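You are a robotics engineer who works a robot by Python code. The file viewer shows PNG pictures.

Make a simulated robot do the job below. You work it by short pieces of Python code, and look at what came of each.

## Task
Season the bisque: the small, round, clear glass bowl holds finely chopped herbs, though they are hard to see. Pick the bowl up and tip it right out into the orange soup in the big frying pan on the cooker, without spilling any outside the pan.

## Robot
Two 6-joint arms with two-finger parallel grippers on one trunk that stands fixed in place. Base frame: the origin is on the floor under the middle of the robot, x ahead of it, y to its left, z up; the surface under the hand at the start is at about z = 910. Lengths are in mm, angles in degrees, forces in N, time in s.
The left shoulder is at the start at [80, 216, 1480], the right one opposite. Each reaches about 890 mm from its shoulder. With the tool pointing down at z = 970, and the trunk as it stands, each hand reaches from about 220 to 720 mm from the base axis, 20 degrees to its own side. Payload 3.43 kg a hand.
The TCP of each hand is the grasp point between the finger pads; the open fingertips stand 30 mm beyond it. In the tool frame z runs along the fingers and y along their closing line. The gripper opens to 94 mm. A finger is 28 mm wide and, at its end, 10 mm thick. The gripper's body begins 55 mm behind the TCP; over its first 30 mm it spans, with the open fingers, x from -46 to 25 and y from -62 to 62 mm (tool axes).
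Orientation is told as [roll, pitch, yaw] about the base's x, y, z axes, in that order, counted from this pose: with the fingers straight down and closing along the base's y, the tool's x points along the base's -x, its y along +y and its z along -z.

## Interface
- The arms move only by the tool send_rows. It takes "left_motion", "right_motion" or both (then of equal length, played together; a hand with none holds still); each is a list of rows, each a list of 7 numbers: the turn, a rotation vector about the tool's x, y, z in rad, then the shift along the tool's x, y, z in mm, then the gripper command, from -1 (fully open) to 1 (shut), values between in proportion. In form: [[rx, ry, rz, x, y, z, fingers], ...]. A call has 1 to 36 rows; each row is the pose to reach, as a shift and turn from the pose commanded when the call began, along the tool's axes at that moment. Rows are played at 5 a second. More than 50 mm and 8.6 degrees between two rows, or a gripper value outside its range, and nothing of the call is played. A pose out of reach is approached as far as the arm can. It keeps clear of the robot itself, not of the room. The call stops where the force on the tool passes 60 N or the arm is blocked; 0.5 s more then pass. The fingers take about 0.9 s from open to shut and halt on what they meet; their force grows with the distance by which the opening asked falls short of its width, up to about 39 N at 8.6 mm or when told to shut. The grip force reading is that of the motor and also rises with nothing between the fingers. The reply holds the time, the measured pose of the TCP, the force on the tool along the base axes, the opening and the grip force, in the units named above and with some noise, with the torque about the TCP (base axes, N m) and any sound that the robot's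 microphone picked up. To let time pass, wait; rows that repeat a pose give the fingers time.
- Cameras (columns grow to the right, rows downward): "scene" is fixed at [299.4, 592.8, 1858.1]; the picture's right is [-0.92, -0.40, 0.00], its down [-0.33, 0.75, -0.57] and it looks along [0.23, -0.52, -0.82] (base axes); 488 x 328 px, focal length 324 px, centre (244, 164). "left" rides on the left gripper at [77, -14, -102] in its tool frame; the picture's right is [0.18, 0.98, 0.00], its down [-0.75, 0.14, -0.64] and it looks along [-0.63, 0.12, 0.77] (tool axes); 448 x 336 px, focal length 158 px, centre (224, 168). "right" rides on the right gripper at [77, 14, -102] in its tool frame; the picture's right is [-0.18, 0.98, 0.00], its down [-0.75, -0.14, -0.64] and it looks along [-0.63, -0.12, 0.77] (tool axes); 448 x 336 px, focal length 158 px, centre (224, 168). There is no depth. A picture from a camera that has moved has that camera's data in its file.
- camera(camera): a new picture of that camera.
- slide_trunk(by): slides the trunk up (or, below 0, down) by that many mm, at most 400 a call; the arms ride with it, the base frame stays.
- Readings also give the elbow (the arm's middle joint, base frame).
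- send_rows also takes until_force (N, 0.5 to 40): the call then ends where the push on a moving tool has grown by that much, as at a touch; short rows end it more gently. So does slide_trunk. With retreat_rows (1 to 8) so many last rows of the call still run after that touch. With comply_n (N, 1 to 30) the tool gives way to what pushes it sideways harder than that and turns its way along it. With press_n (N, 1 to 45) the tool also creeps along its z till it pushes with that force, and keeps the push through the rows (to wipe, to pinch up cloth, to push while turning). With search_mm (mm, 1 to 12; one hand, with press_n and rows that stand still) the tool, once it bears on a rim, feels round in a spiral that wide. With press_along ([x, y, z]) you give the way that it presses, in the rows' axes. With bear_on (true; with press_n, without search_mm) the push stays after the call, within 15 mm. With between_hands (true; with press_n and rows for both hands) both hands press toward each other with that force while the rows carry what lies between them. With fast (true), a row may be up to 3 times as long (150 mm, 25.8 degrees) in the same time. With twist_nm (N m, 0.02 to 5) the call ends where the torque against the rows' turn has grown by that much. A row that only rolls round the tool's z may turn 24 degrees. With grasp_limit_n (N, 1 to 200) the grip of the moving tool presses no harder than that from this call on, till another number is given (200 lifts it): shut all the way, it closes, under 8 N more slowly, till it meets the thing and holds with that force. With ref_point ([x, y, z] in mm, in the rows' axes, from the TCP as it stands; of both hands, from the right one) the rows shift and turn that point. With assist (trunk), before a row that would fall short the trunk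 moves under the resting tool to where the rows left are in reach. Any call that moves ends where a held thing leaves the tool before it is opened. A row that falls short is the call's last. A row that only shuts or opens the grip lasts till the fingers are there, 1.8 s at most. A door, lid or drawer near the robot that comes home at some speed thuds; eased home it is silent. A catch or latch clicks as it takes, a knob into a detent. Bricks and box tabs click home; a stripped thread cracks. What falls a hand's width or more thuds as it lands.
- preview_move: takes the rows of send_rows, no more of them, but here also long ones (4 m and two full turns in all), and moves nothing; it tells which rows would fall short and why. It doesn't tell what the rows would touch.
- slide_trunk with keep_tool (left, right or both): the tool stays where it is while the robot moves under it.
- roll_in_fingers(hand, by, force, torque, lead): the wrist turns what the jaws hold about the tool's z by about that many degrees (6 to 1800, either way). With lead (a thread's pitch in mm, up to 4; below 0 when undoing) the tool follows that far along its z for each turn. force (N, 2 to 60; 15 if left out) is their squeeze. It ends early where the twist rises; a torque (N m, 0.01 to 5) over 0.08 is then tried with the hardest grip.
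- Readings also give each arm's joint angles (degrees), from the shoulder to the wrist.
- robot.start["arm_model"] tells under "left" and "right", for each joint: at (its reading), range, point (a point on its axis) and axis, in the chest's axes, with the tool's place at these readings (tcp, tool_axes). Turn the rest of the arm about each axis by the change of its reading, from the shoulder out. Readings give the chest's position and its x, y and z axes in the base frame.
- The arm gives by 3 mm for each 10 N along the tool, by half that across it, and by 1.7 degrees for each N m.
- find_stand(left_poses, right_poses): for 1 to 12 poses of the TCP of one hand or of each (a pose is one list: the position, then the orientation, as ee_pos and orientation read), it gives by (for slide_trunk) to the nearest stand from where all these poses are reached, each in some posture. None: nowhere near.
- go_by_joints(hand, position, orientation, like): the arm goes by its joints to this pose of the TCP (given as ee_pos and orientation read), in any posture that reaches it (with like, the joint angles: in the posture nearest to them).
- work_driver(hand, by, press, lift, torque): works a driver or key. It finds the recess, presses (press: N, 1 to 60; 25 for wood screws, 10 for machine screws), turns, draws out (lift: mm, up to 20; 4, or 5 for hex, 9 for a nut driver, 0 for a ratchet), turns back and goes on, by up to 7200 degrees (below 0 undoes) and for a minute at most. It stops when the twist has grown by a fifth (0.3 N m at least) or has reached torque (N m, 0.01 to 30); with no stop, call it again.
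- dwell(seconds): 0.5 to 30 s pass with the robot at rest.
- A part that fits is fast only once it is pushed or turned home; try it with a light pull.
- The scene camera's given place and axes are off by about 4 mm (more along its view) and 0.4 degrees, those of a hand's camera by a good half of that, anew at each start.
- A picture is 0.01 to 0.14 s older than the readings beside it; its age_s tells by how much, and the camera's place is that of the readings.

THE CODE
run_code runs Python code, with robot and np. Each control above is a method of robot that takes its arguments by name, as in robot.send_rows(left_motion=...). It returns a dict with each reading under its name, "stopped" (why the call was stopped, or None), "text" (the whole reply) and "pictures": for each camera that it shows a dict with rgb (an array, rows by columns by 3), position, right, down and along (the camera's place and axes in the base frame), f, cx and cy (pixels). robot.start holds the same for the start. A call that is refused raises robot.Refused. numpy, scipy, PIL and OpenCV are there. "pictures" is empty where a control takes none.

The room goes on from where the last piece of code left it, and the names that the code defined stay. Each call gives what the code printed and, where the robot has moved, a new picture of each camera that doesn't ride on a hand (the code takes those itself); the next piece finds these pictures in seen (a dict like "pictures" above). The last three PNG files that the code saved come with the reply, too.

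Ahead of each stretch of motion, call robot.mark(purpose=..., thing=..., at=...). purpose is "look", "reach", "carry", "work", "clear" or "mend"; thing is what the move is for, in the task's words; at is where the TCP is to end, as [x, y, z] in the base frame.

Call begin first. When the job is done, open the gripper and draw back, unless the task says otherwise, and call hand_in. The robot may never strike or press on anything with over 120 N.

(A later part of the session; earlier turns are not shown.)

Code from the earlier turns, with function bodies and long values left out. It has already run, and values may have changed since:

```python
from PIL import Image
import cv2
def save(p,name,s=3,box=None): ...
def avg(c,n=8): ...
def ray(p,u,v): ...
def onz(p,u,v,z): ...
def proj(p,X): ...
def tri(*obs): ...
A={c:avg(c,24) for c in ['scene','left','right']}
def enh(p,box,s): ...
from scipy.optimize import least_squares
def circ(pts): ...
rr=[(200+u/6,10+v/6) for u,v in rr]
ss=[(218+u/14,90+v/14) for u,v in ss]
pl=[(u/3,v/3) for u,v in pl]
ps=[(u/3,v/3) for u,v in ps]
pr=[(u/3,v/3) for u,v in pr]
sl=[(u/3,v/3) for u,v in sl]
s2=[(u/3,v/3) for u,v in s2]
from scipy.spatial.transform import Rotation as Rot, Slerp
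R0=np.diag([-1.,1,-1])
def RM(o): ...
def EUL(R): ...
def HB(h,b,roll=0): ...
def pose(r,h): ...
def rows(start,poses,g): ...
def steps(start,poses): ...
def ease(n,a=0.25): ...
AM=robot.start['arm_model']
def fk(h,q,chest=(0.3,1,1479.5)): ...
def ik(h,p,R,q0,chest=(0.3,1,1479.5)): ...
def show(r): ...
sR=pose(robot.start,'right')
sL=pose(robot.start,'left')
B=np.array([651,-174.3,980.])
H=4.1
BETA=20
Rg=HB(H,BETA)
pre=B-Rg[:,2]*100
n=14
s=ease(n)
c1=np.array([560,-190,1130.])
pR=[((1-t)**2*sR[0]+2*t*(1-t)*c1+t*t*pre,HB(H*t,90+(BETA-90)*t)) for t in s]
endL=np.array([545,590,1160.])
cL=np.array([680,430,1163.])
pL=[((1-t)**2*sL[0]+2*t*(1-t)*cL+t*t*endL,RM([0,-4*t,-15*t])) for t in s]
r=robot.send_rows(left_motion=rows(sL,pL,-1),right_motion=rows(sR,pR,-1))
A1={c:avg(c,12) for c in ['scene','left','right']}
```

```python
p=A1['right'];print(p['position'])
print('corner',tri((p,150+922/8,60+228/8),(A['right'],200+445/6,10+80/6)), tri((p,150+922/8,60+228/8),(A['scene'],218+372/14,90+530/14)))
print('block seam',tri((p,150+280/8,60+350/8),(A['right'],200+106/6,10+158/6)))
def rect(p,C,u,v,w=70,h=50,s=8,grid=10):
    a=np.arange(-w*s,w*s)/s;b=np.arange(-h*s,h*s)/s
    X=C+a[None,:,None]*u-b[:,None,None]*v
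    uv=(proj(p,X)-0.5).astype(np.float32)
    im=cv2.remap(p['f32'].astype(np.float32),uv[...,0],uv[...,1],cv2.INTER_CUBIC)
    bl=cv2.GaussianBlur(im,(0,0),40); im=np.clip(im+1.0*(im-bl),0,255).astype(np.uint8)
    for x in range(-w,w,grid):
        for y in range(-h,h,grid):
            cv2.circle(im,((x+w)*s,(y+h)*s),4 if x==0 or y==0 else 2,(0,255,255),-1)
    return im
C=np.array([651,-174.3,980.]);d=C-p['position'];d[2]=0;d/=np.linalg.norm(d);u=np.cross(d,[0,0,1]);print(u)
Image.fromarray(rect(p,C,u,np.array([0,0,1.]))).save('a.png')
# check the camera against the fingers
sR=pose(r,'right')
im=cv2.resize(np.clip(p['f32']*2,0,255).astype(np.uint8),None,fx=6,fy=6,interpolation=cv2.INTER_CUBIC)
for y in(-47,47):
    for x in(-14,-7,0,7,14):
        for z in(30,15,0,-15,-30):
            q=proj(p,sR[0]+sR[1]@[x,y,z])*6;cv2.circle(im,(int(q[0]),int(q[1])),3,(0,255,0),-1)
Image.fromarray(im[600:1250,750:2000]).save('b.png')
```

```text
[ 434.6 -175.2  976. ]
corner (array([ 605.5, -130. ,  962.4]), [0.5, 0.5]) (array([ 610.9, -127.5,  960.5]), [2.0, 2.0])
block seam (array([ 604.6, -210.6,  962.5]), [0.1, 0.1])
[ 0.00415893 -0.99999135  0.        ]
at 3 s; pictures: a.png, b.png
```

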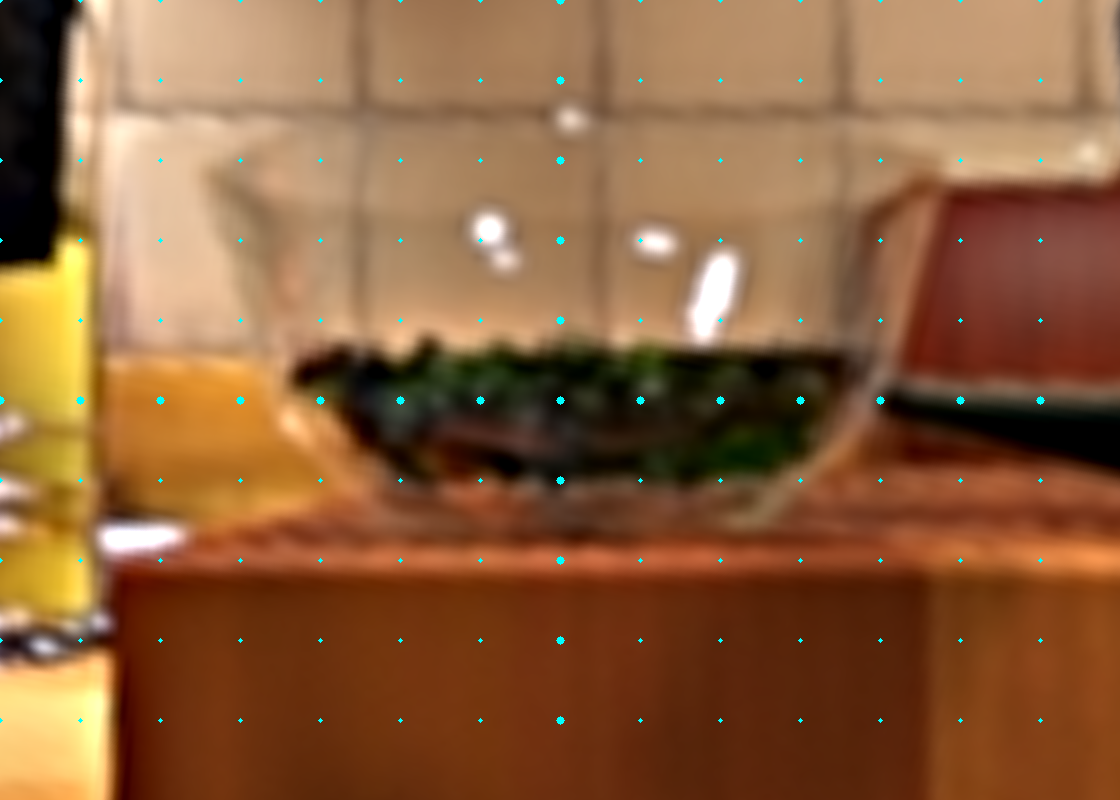

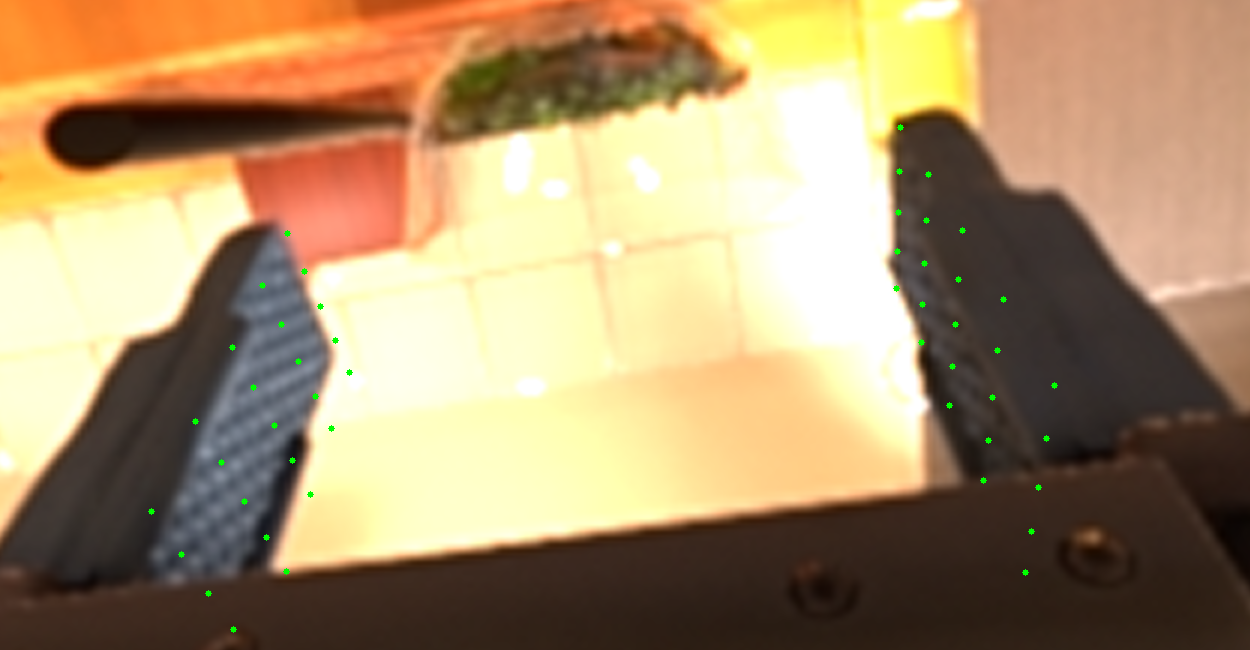

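```python
def mpose(h,n=20):
    rs=[robot.camera(camera=h) for i in range(n)]
    if h+'_ee_pos' in rs[0]:
        ps=[pose(x,h) for x in rs]
        print('sd',np.std([q[0] for q in ps],0).round(2))
        return np.mean([q[0] for q in ps],0),Rot.from_matrix([q[1] for q in ps]).mean().as_matrix()
    return pose(r,h)
sR=mpose('right');print(sR[0],EUL(sR[1]))
Bc=np.array([651.5,-174.3,989.5]);G=Bc-8*Rg[:,2]
def line(a,b,n,acc=0.3):
    sl=Slerp([0,1],Rot.from_matrix([a[1],b[1]]))
    return [(a[0]+(np.array(b[0])-a[0])*t,sl(min(t,1)).as_matrix()) for t in ease(n,acc)]
pp=line(sR,(G,Rg),9,0.4)
robot.mark(purpose="reach",thing="small, round, clear glass bowl",at=[float(x) for x in G])
r=robot.send_rows(right_motion=rows(sR,pp,-1))
show(r)
A2={c:avg(c,12) for c in ['scene','right']}
save(A2['right'],'a.png',3);save(A2['scene'],'b.png',10,(205,80,295,145))
```

```text
[ 557.6 -180.  1015.2] [ -0.5 -70.    4.5]
None
time 5.6
left_ee_pos [544.9, 588.9, 1161.4]
left_orientation [0.0, -4.0, -14.8]
left_force [-1.3, 0.2, 0.5]
left_moment [0.01, 0.02, 0.01]
left_opening 94.1
left_grasp_force 0.1
left_joint angles [39.9, 46.2, 0.0, 70.5, 3.6, -114.4, -53.2]
left_elbow [301.1, 398.9, 1258.2]
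right_ee_pos [644.9, -175.0, 992.2]
right_orientation [-0.6, -70.0, 4.7]
right_force [0.6, -1.4, 0.6]
right_moment [-0.02, 0.02, -0.04]
right_opening 93.9
right_grasp_force 0.0
right_joint angles [-4.0, 3.5, 0.0, 82.7, 0.2, -16.2, -0.4]
right_elbow [139.2, -211.3, 1120.7]
right joints allow a turn about the tool's z of [170.0, -170.0]
trunk travel left (down, up) [-811.0, 29.0]
chest position [0.2, 1.1, 1479.5]
chest axes [[1.0, 0.0, -0.0003], [0.0, 1.0, -0.0001], [0.0003, 0.0001, 1.0]]
at 6 s; pictures: scene, a.png, b.png
```

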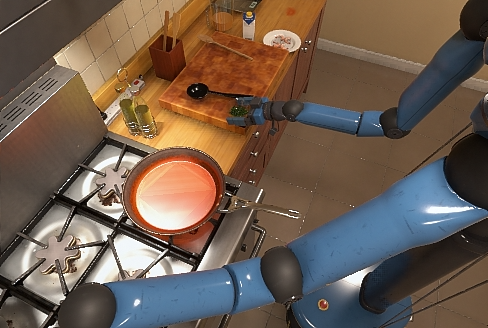

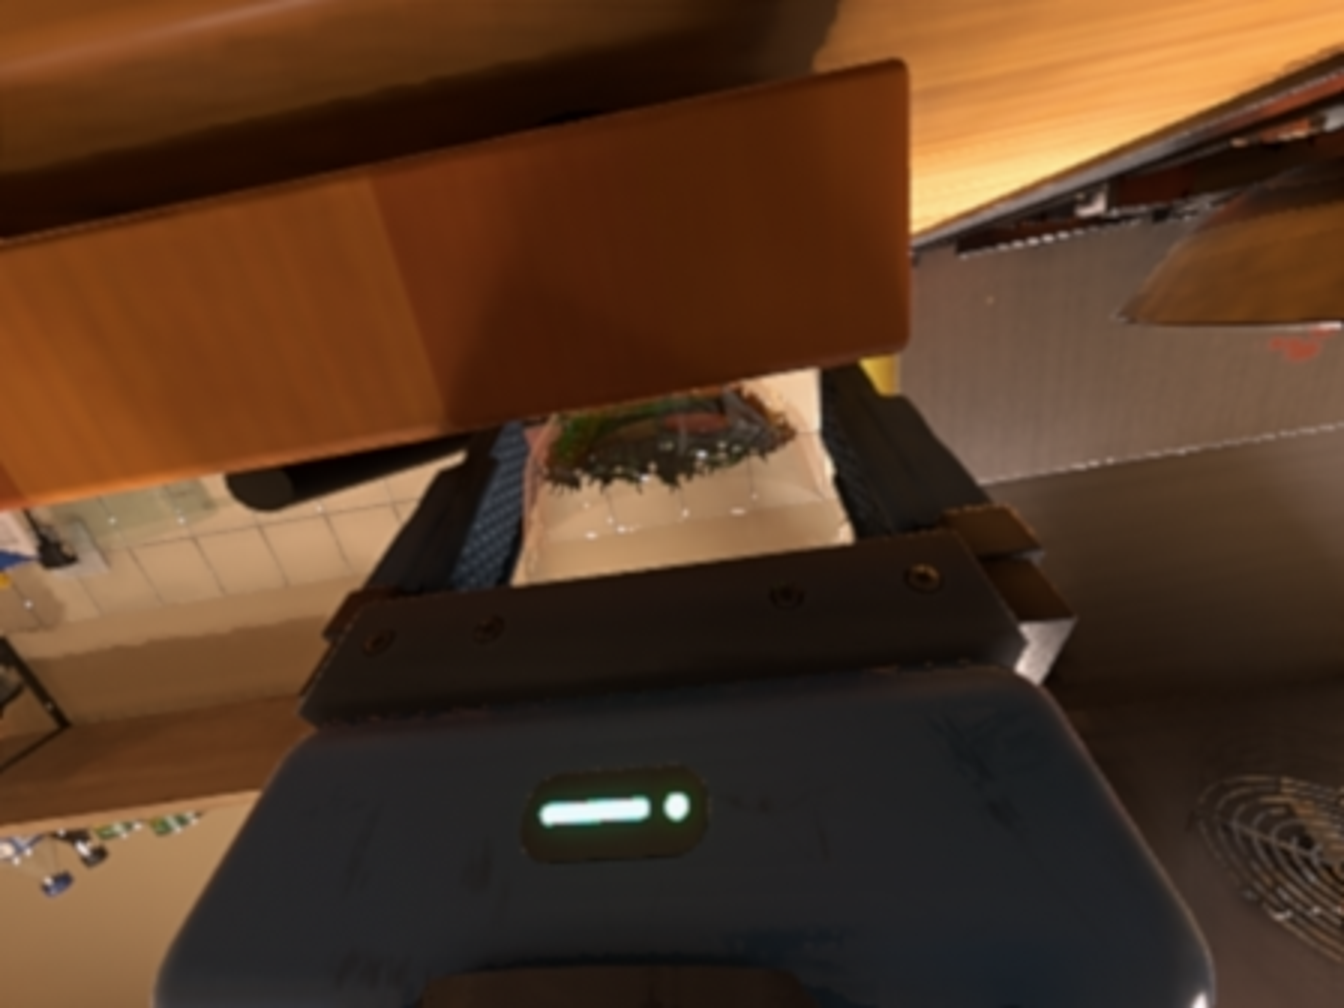

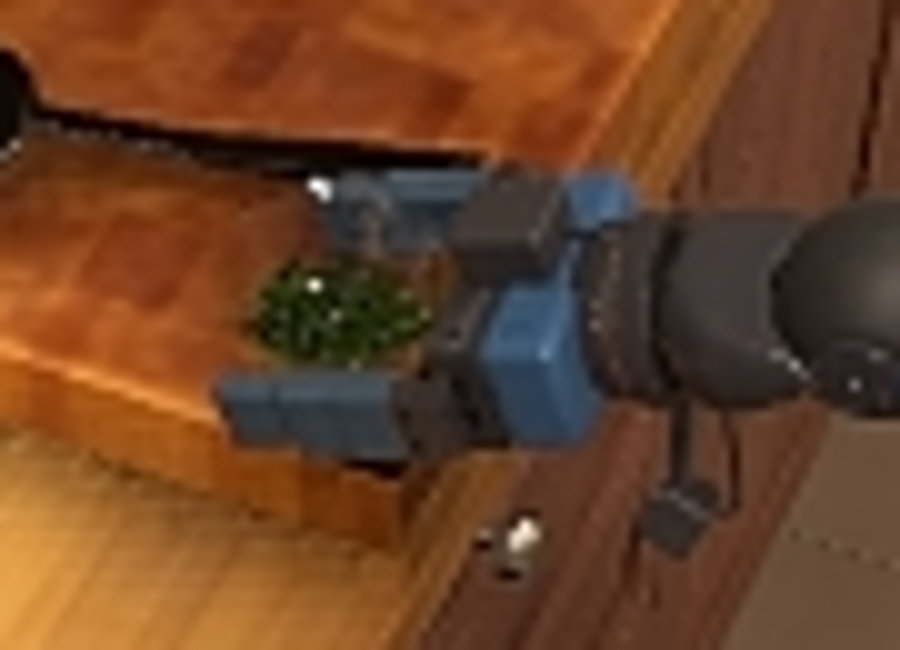

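```python
r=robot.send_rows(right_motion=[[0,0,0,0,0,0,1]],grasp_limit_n=20)
show(r)
A3={c:avg(c,12) for c in ['scene','right']}
p=A3['right']
im=cv2.resize(np.clip(p['f32']*1.5,0,255).astype(np.uint8),None,fx=8,fy=8,interpolation=cv2.INTER_CUBIC)
for z,rad in[(1011,44.5),(986,39),(966,23)]:
    for a in np.radians(np.arange(0,360,10)):
        q=(proj(p,[651.5+rad*np.cos(a),-174.3+rad*np.sin(a),z])+[-1.8,-2.4])*8;cv2.circle(im,(int(q[0]),int(q[1])),2,(0,255,255),-1)
Image.fromarray(im[850:1700,1150:2550]).save('a.png');save(A3['scene'],'b.png',10,(205,80,295,145))
```

```text
None
time 6.8
left_ee_pos [545.1, 588.8, 1161.3]
left_orientation [0.0, -4.0, -14.8]
left_force [-0.5, 0.5, -0.5]
left_mean force [0.03, 0.06, -0.08]
left_moment [-0.02, -0.02, 0.02]
left_opening 94.1
left_grasp_force 0.1
left_joint angles [39.9, 46.2, 0.0, 70.5, 3.6, -114.4, -53.2]
left_elbow [301.1, 398.9, 1258.2]
right_ee_pos [644.5, -175.3, 992.0]
right_orientation [-0.6, -70.0, 4.6]
right_force [0.0, 0.6, 0.1]
right_mean force [-0.1, -0.24, -0.23]
right_moment [0.01, -0.01, 0.0]
right_opening 91.9
right_grasp_force 18.3
right_joint angles [-4.0, 3.4, 0.0, 82.9, 0.4, -16.5, -0.6]
right_elbow [138.7, -211.3, 1118.4]
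right joints allow a turn about the tool's z of [170.0, -170.0]
trunk travel left (down, up) [-811.0, 29.0]
chest position [0.4, 1.1, 1479.5]
chest axes [[1.0, 0.0, -0.0004], [0.0, 1.0, 0.0], [0.0004, 0.0, 1.0]]
at 7 s; pictures: scene, a.png, b.png
```

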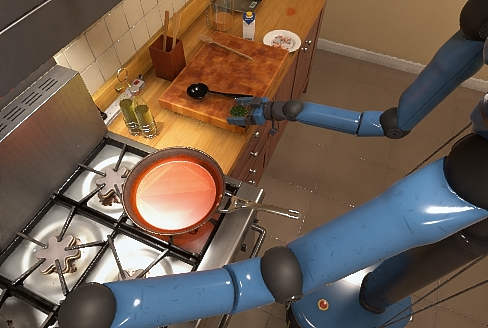

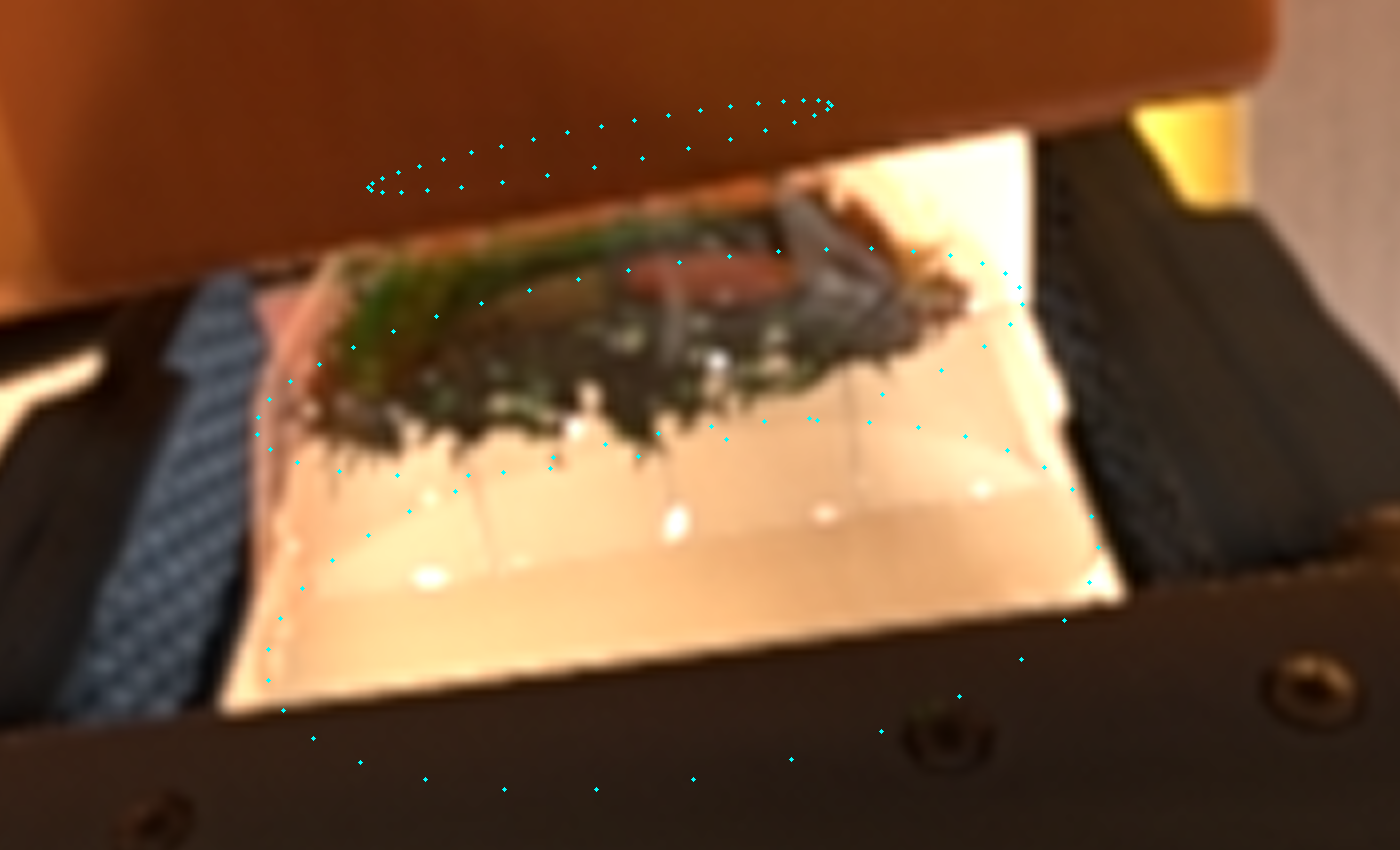

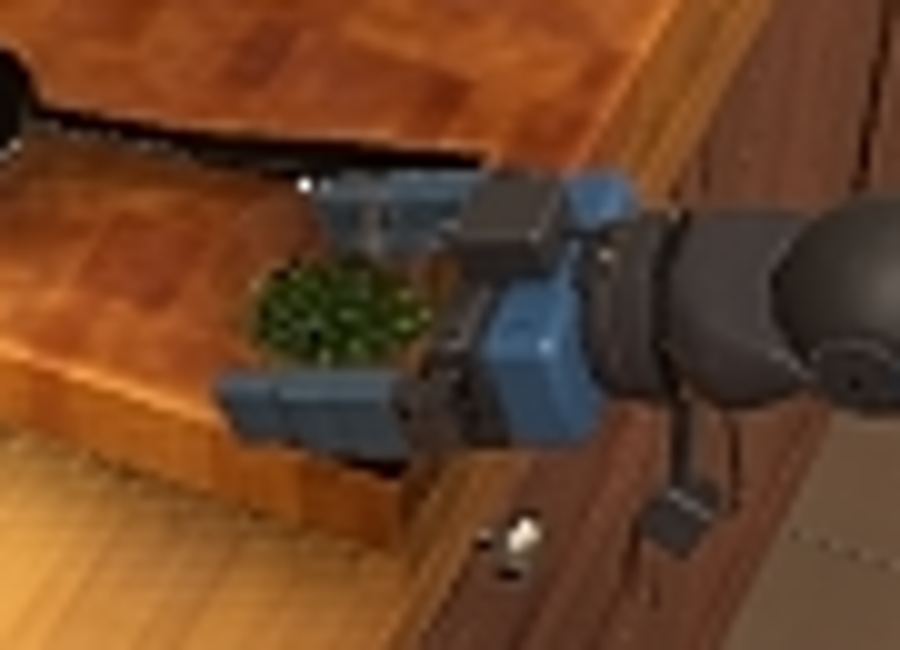

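```python
G0=pose(r,'right')
up=(G0[0]+[0,0,50],G0[1])
robot.mark(purpose="carry",thing="glass bowl with the herbs",at=[float(x) for x in up[0]])
r=robot.send_rows(right_motion=rows(G0,line(G0,up,6,0.45),1))
show(r)
A4={c:avg(c,12) for c in ['scene','right']}
save(A4['right'],'a.png',8,(144,100,318,212));save(A4['scene'],'b.png',10,(205,70,295,135))
SH=np.array([79.8,-214.6])
def POL(az,rad,z,b=20,roll=0):
    a=np.radians(az);return np.array([SH[0]+rad*np.cos(a),SH[1]+rad*np.sin(a),z]),HB(az,b,roll)
sR=pose(r,'right');d=sR[0][:2]-SH;az0=np.degrees(np.arctan2(d[1],d[0]));rad0=np.hypot(*d);print(az0,rad0)
carry=[POL(az0+(29.5-az0)*t,rad0+(735-rad0)*t,sR[0][2]+(1072-sR[0][2])*(1-(1-t)**3)) for t in ease(15,0.4)]
pour=[]
for t in ease(32,0.15):
    ph=160*t
    pour.append(POL(np.interp(ph,[0,70,160],[29.5,29.8,32.5]),735,np.interp(ph,[0,70,160],[1072,1052,1052]),20,-ph))
print(steps(sR,carry),steps(carry[-1],pour))
q=np.array(r['right_joint angles'])
for p_,R_ in (carry+pour)[2::3]:
    q,e=ik('right',p_,R_,q);print(p_.round(),q.round(),round(e,2))
print(robot.preview_move(right_motion=rows(sR,carry+pour[1::2],1))['text'])
```

```text
None
time 8.3
left_ee_pos [545.1, 588.9, 1161.3]
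left_orientation [0.0, -4.0, -14.8]
left_force [-0.4, 0.6, 0.7]
left_moment [-0.04, -0.01, 0.0]
left_opening 94.1
left_grasp_force 0.1
left_joint angles [39.9, 46.2, 0.0, 70.5, 3.6, -114.4, -53.2]
left_elbow [301.1, 398.9, 1258.2]
right_ee_pos [643.4, -175.6, 1040.1]
right_orientation [-0.5, -70.0, 4.6]
right_force [-0.1, 0.4, -0.3]
right_moment [0.01, 0.03, -0.03]
right_opening 91.9
right_grasp_force 19.0
right_joint angles [-4.0, 2.7, 0.0, 92.7, 0.3, -25.5, -0.4]
right_elbow [134.0, -209.7, 1120.8]
right joints allow a turn about the tool's z of [170.0, -170.0]
trunk travel left (down, up) [-811.0, 29.0]
chest position [0.4, 1.1, 1479.5]
chest axes [[1.0, 0.0, -0.0004], [0.0, 1.0, -0.0001], [0.0004, 0.0001, 1.0]]
3.9584439720144684 564.947749796386
(np.float64(38.16794918973754), np.float64(2.837950669776175)) (np.float64(2.2631004601564126), np.float64(5.943199795072587))
[ 656. -153. 1047.] [ -6.   5.   0.  91.   0. -26.   0.] 0.0
[ 687.  -80. 1063.] [-12.  12.   0.  85.   0. -27.   0.] 0.0
[ 713.   28. 1071.] [-21.  21.   0.  73.   0. -24.   0.] 0.0
[ 720.  117. 1072.] [-27.  30.   0.  60.   0. -19.   0.] 0.0
[ 720.  147. 1072.] [-30.  33.   0.  54.   0. -17.   0.] 0.0
[ 719.  148. 1070.] [-30.  33.   0.  54.   0. -17.  -5.] 0.0
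[ 719.  148. 1066.] [-30.  33.  -0.  53.  -0. -16. -21.] 0.0
[ 718.  149. 1061.] [-30.  33.  -0.  52.  -0. -15. -39.] 0.0
[ 718.  150. 1056.] [-30.  33.   0.  50.  -0. -14. -56.] 0.0
[ 717.  152. 1052.] [-30.  34.   0.  49.  -0. -13. -74.] 0.0
[ 713.  158. 1052.] [-30.  34.   0.  49.  -0. -13. -92.] 0.0
[ 710.  164. 1052.] [ -31.   34.    0.   49.   -0.  -13. -109.] 0.0
[ 706.  170. 1052.] [ -32.   34.    0.   49.   -0.  -13. -127.] 0.0
[ 703.  175. 1052.] [ -32.   34.    0.   49.   -0.  -13. -145.] 0.0
[ 700.  180. 1052.] [ -32.   34.    0.   49.   -0.  -13. -158.] 0.0
every row is in reach
at 8 s; pictures: scene, a.png, b.png
```

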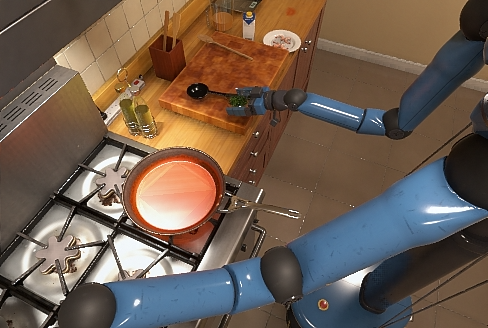

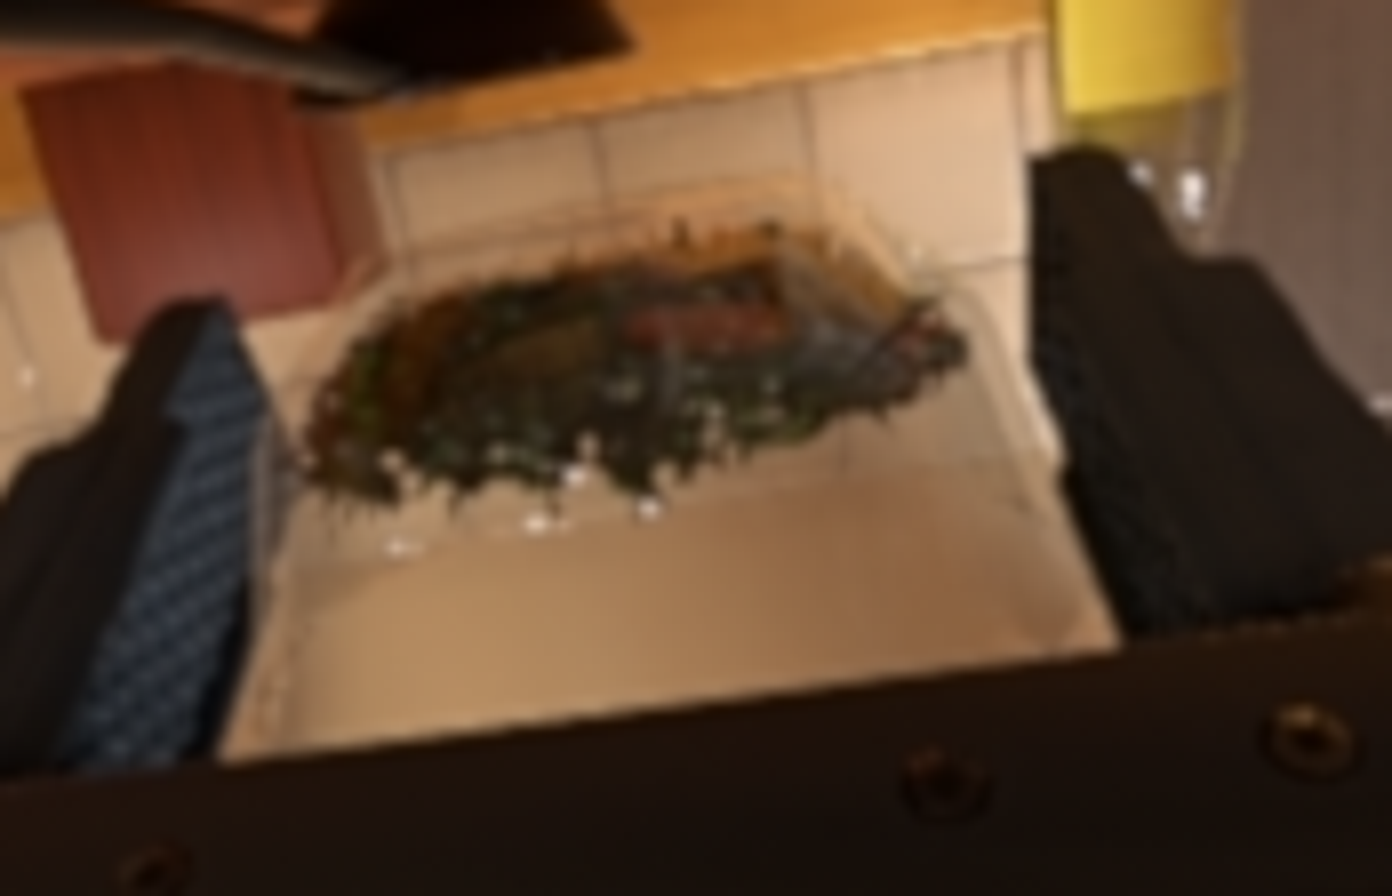

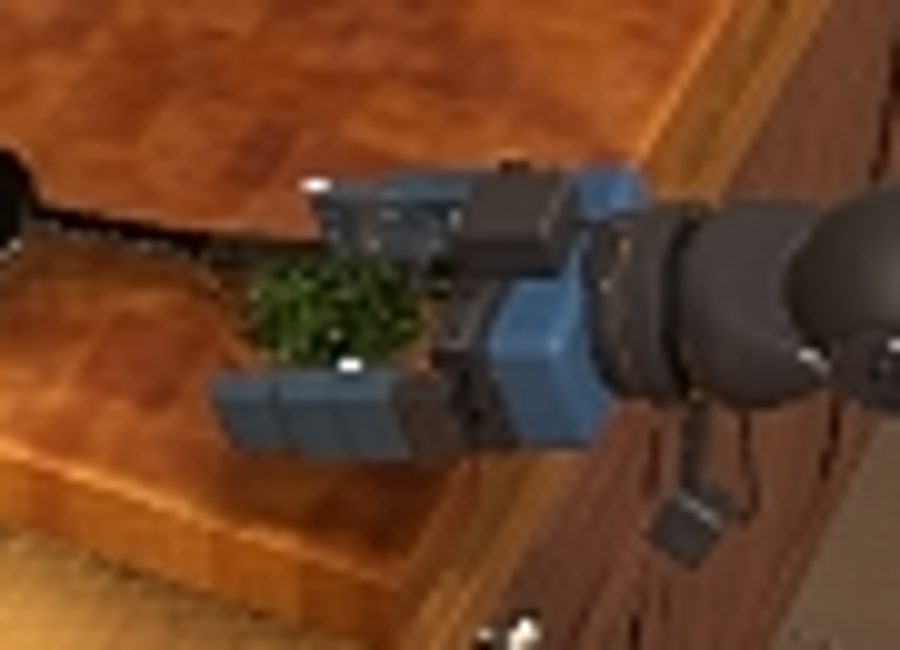

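```python
carry=[POL(az0+(29.5-az0)*t,rad0+(735-rad0)*t,sR[0][2]+(1078-sR[0][2])*(1-(1-t)**3)) for t in ease(16,0.4)]
robot.mark(purpose="carry",thing="glass bowl with the herbs",at=[float(x) for x in carry[-1][0]])
r=robot.send_rows(right_motion=rows(sR,carry,1))
show(r)
A5={c:avg(c,6) for c in ['scene','right','left']}
save(A5['right'],'a.png',3);save(A5['scene'],'b.png',6,(100,90,320,260));save(A5['left'],'c.png',3)
```

```text
None
time 12.0
left_ee_pos [545.1, 589.1, 1161.2]
left_orientation [0.0, -4.0, -14.8]
left_force [-1.5, 0.4, 0.0]
left_moment [-0.03, 0.03, -0.01]
left_opening 94.1
left_grasp_force 0.1
left_joint angles [39.9, 46.2, 0.0, 70.5, 3.6, -114.4, -53.2]
left_elbow [301.1, 398.9, 1258.2]
right_ee_pos [719.4, 146.2, 1081.5]
right_orientation [0.2, -70.3, 29.1]
right_force [-0.3, 0.3, -0.5]
right_moment [0.0, 0.01, 0.01]
right_opening 91.9
right_grasp_force 19.0
right_joint angles [-29.6, 32.3, 0.0, 56.8, -0.2, -18.9, 0.3]
right_elbow [275.7, -105.5, 1194.0]
right joints allow a turn about the tool's z of [170.0, -170.0]
trunk travel left (down, up) [-811.0, 29.0]
chest position [0.4, 1.3, 1479.5]
chest axes [[1.0, 0.0, -0.0004], [0.0, 1.0, -0.0002], [0.0004, 0.0002, 1.0]]
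at 12 s; pictures: scene, a.png, b.png, c.png
```

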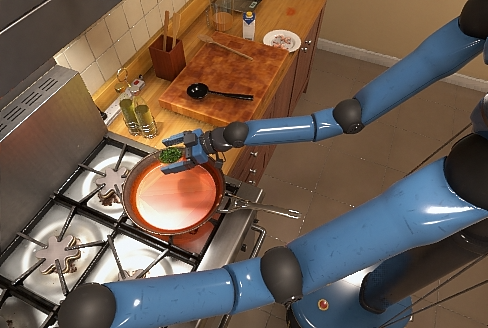

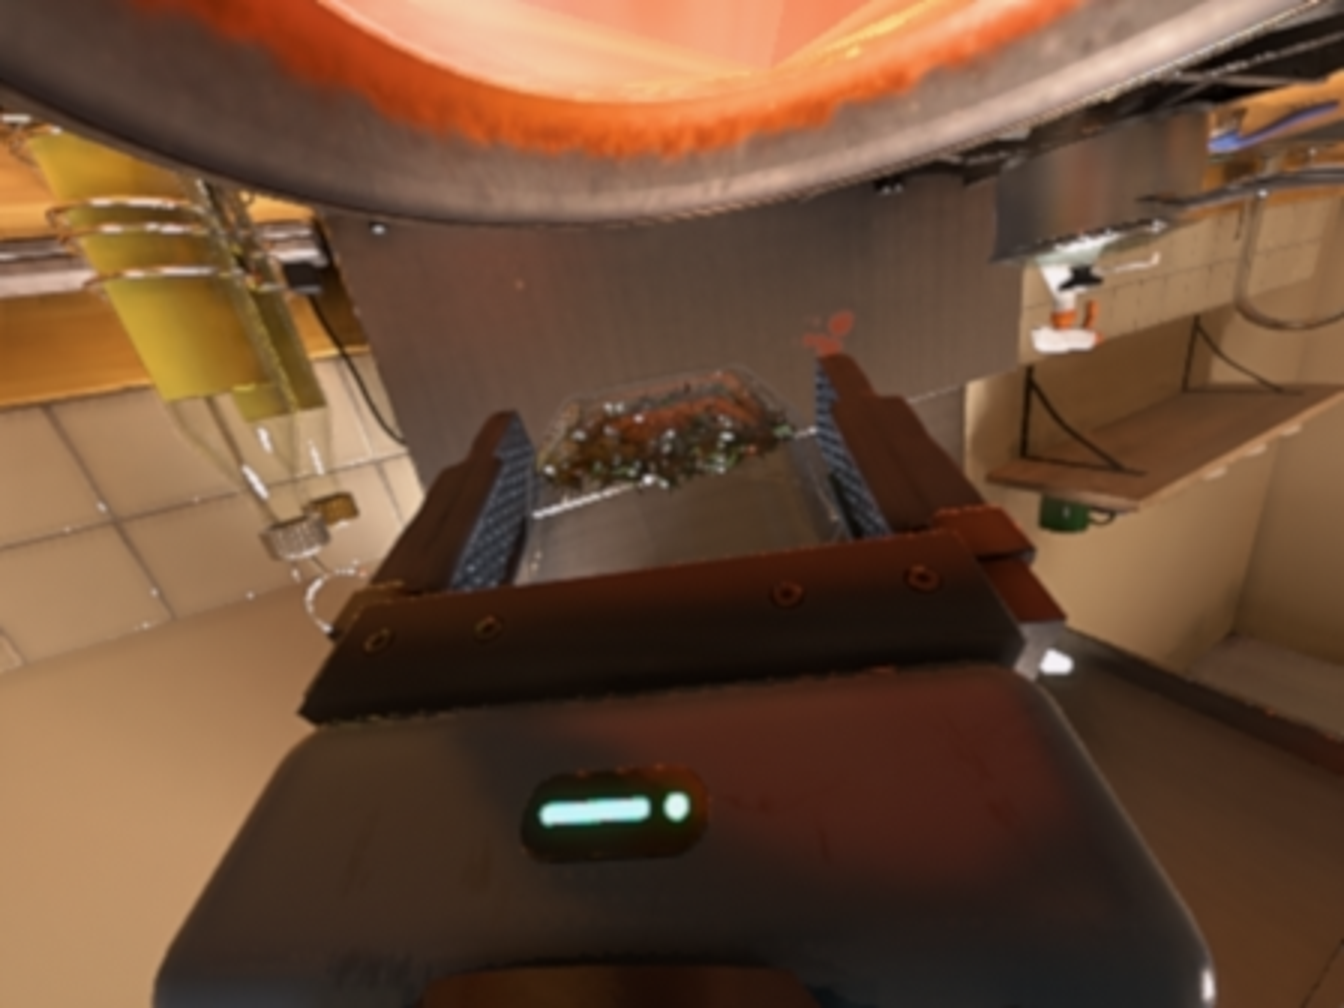

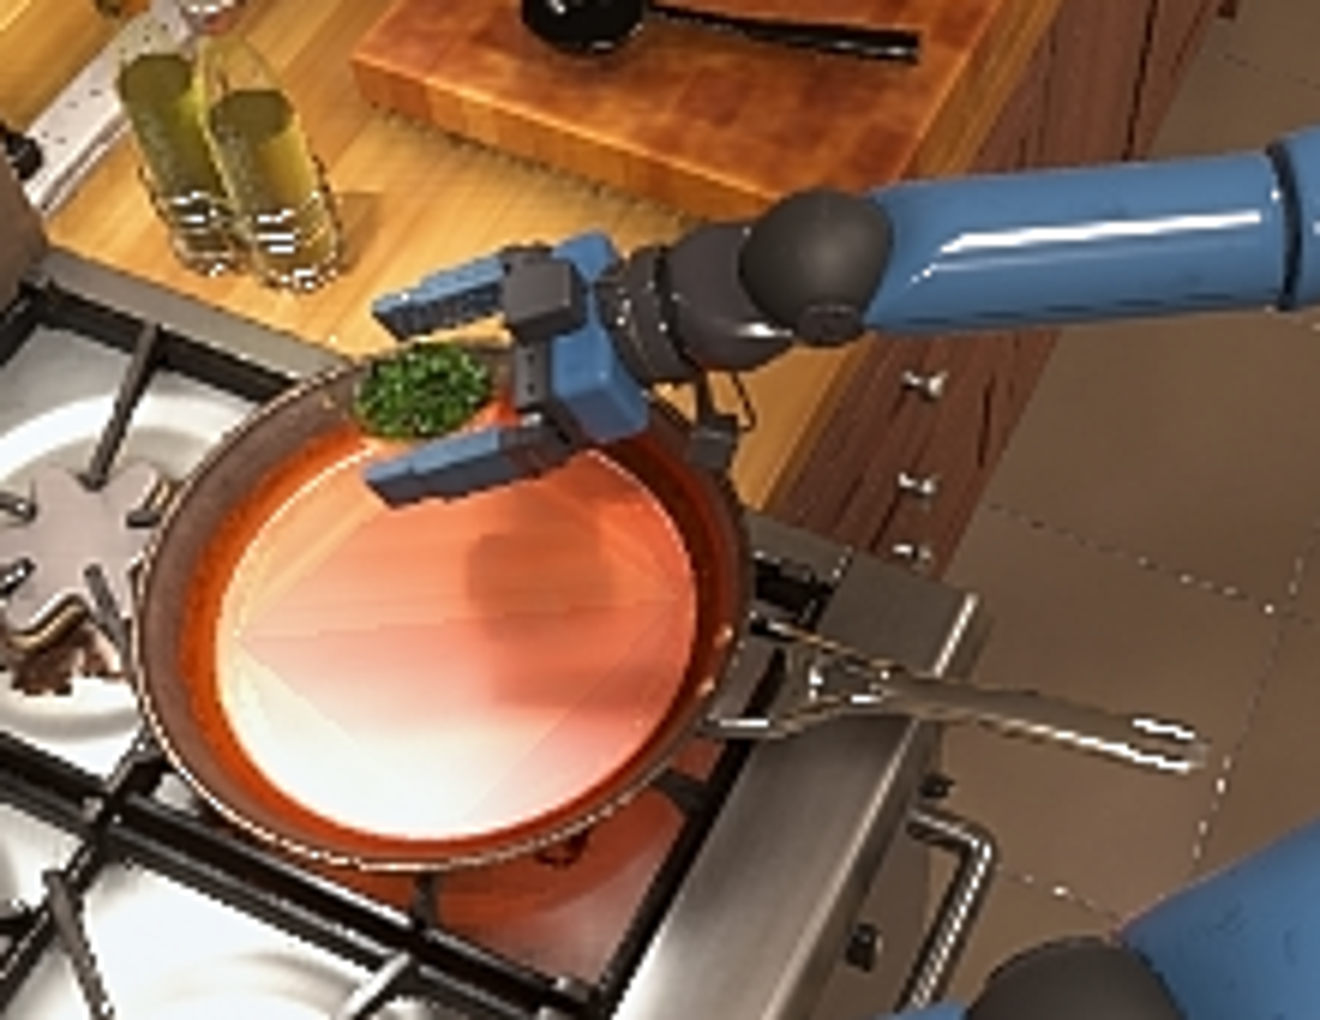

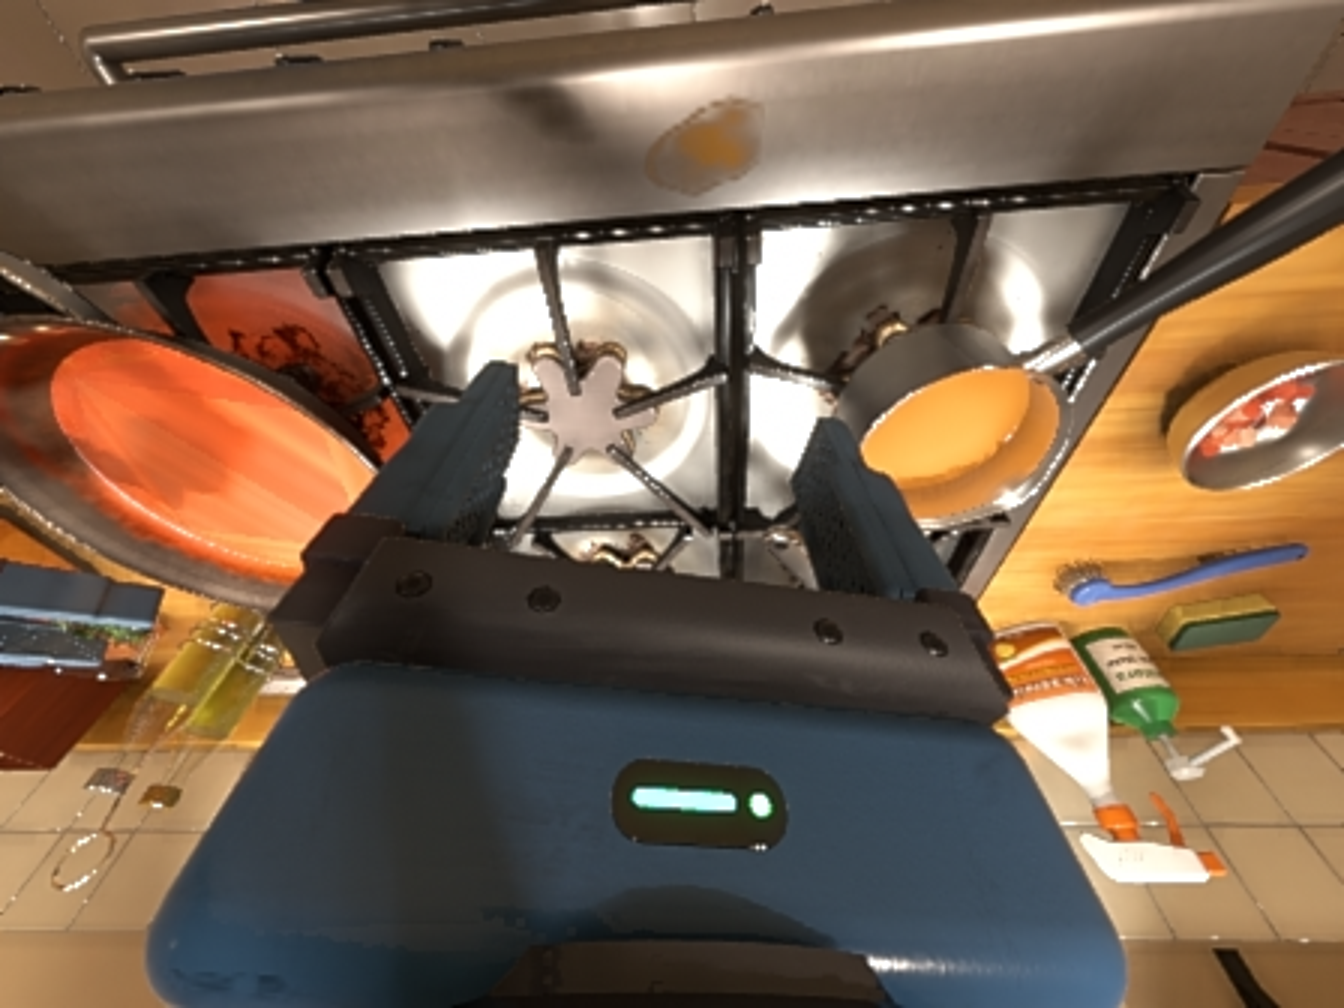

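```python
sR=pose(r,'right')
def PP(ph): return POL(np.interp(ph,[0,70,160],[29.5,29.9,32.5]),735,np.interp(ph,[0,70,160],[1080,1052,1052]),20,-ph)
pour=[PP(160*t) for t in ease(32,0.15)]
robot.mark(purpose="work",thing="tip the herbs from the glass bowl into the orange soup in the big frying pan",at=[float(x) for x in pour[-1][0]])
r=robot.send_rows(right_motion=rows(sR,pour,1))
show(r)
A6={c:avg(c,6) for c in ['scene','right','left']}
save(A6['right'],'a.png',3);save(A6['scene'],'b.png',6,(100,90,320,260));save(A6['left'],'c.png',6,(0,70,170,250))
```

```text
None
time 19.0
left_ee_pos [545.0, 589.1, 1161.2]
left_orientation [0.0, -4.0, -14.8]
left_force [-0.3, 0.7, 0.3]
left_moment [-0.01, -0.01, -0.03]
left_opening 94.1
left_grasp_force 0.1
left_joint angles [39.9, 46.2, 0.0, 70.5, 3.6, -114.4, -53.2]
left_elbow [301.1, 398.9, 1258.2]
right_ee_pos [700.8, 181.3, 1052.0]
right_orientation [-43.2, 61.9, 166.0]
right_force [0.1, -0.3, -1.0]
right_moment [-0.01, 0.02, 0.0]
right_opening 91.9
right_grasp_force 18.4
right_joint angles [-32.4, 34.0, 0.0, 48.6, 2.0, -12.8, -161.9]
right_elbow [280.1, -90.8, 1199.8]
right joints allow a turn about the tool's z of [330.0, -10.0]
trunk travel left (down, up) [-811.0, 29.0]
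chest position [0.3, 1.3, 1479.5]
chest axes [[1.0, 0.0, -0.0003], [0.0, 1.0, -0.0002], [0.0003, 0.0002, 1.0]]
at 19 s; pictures: scene, a.png, b.png, c.png
```

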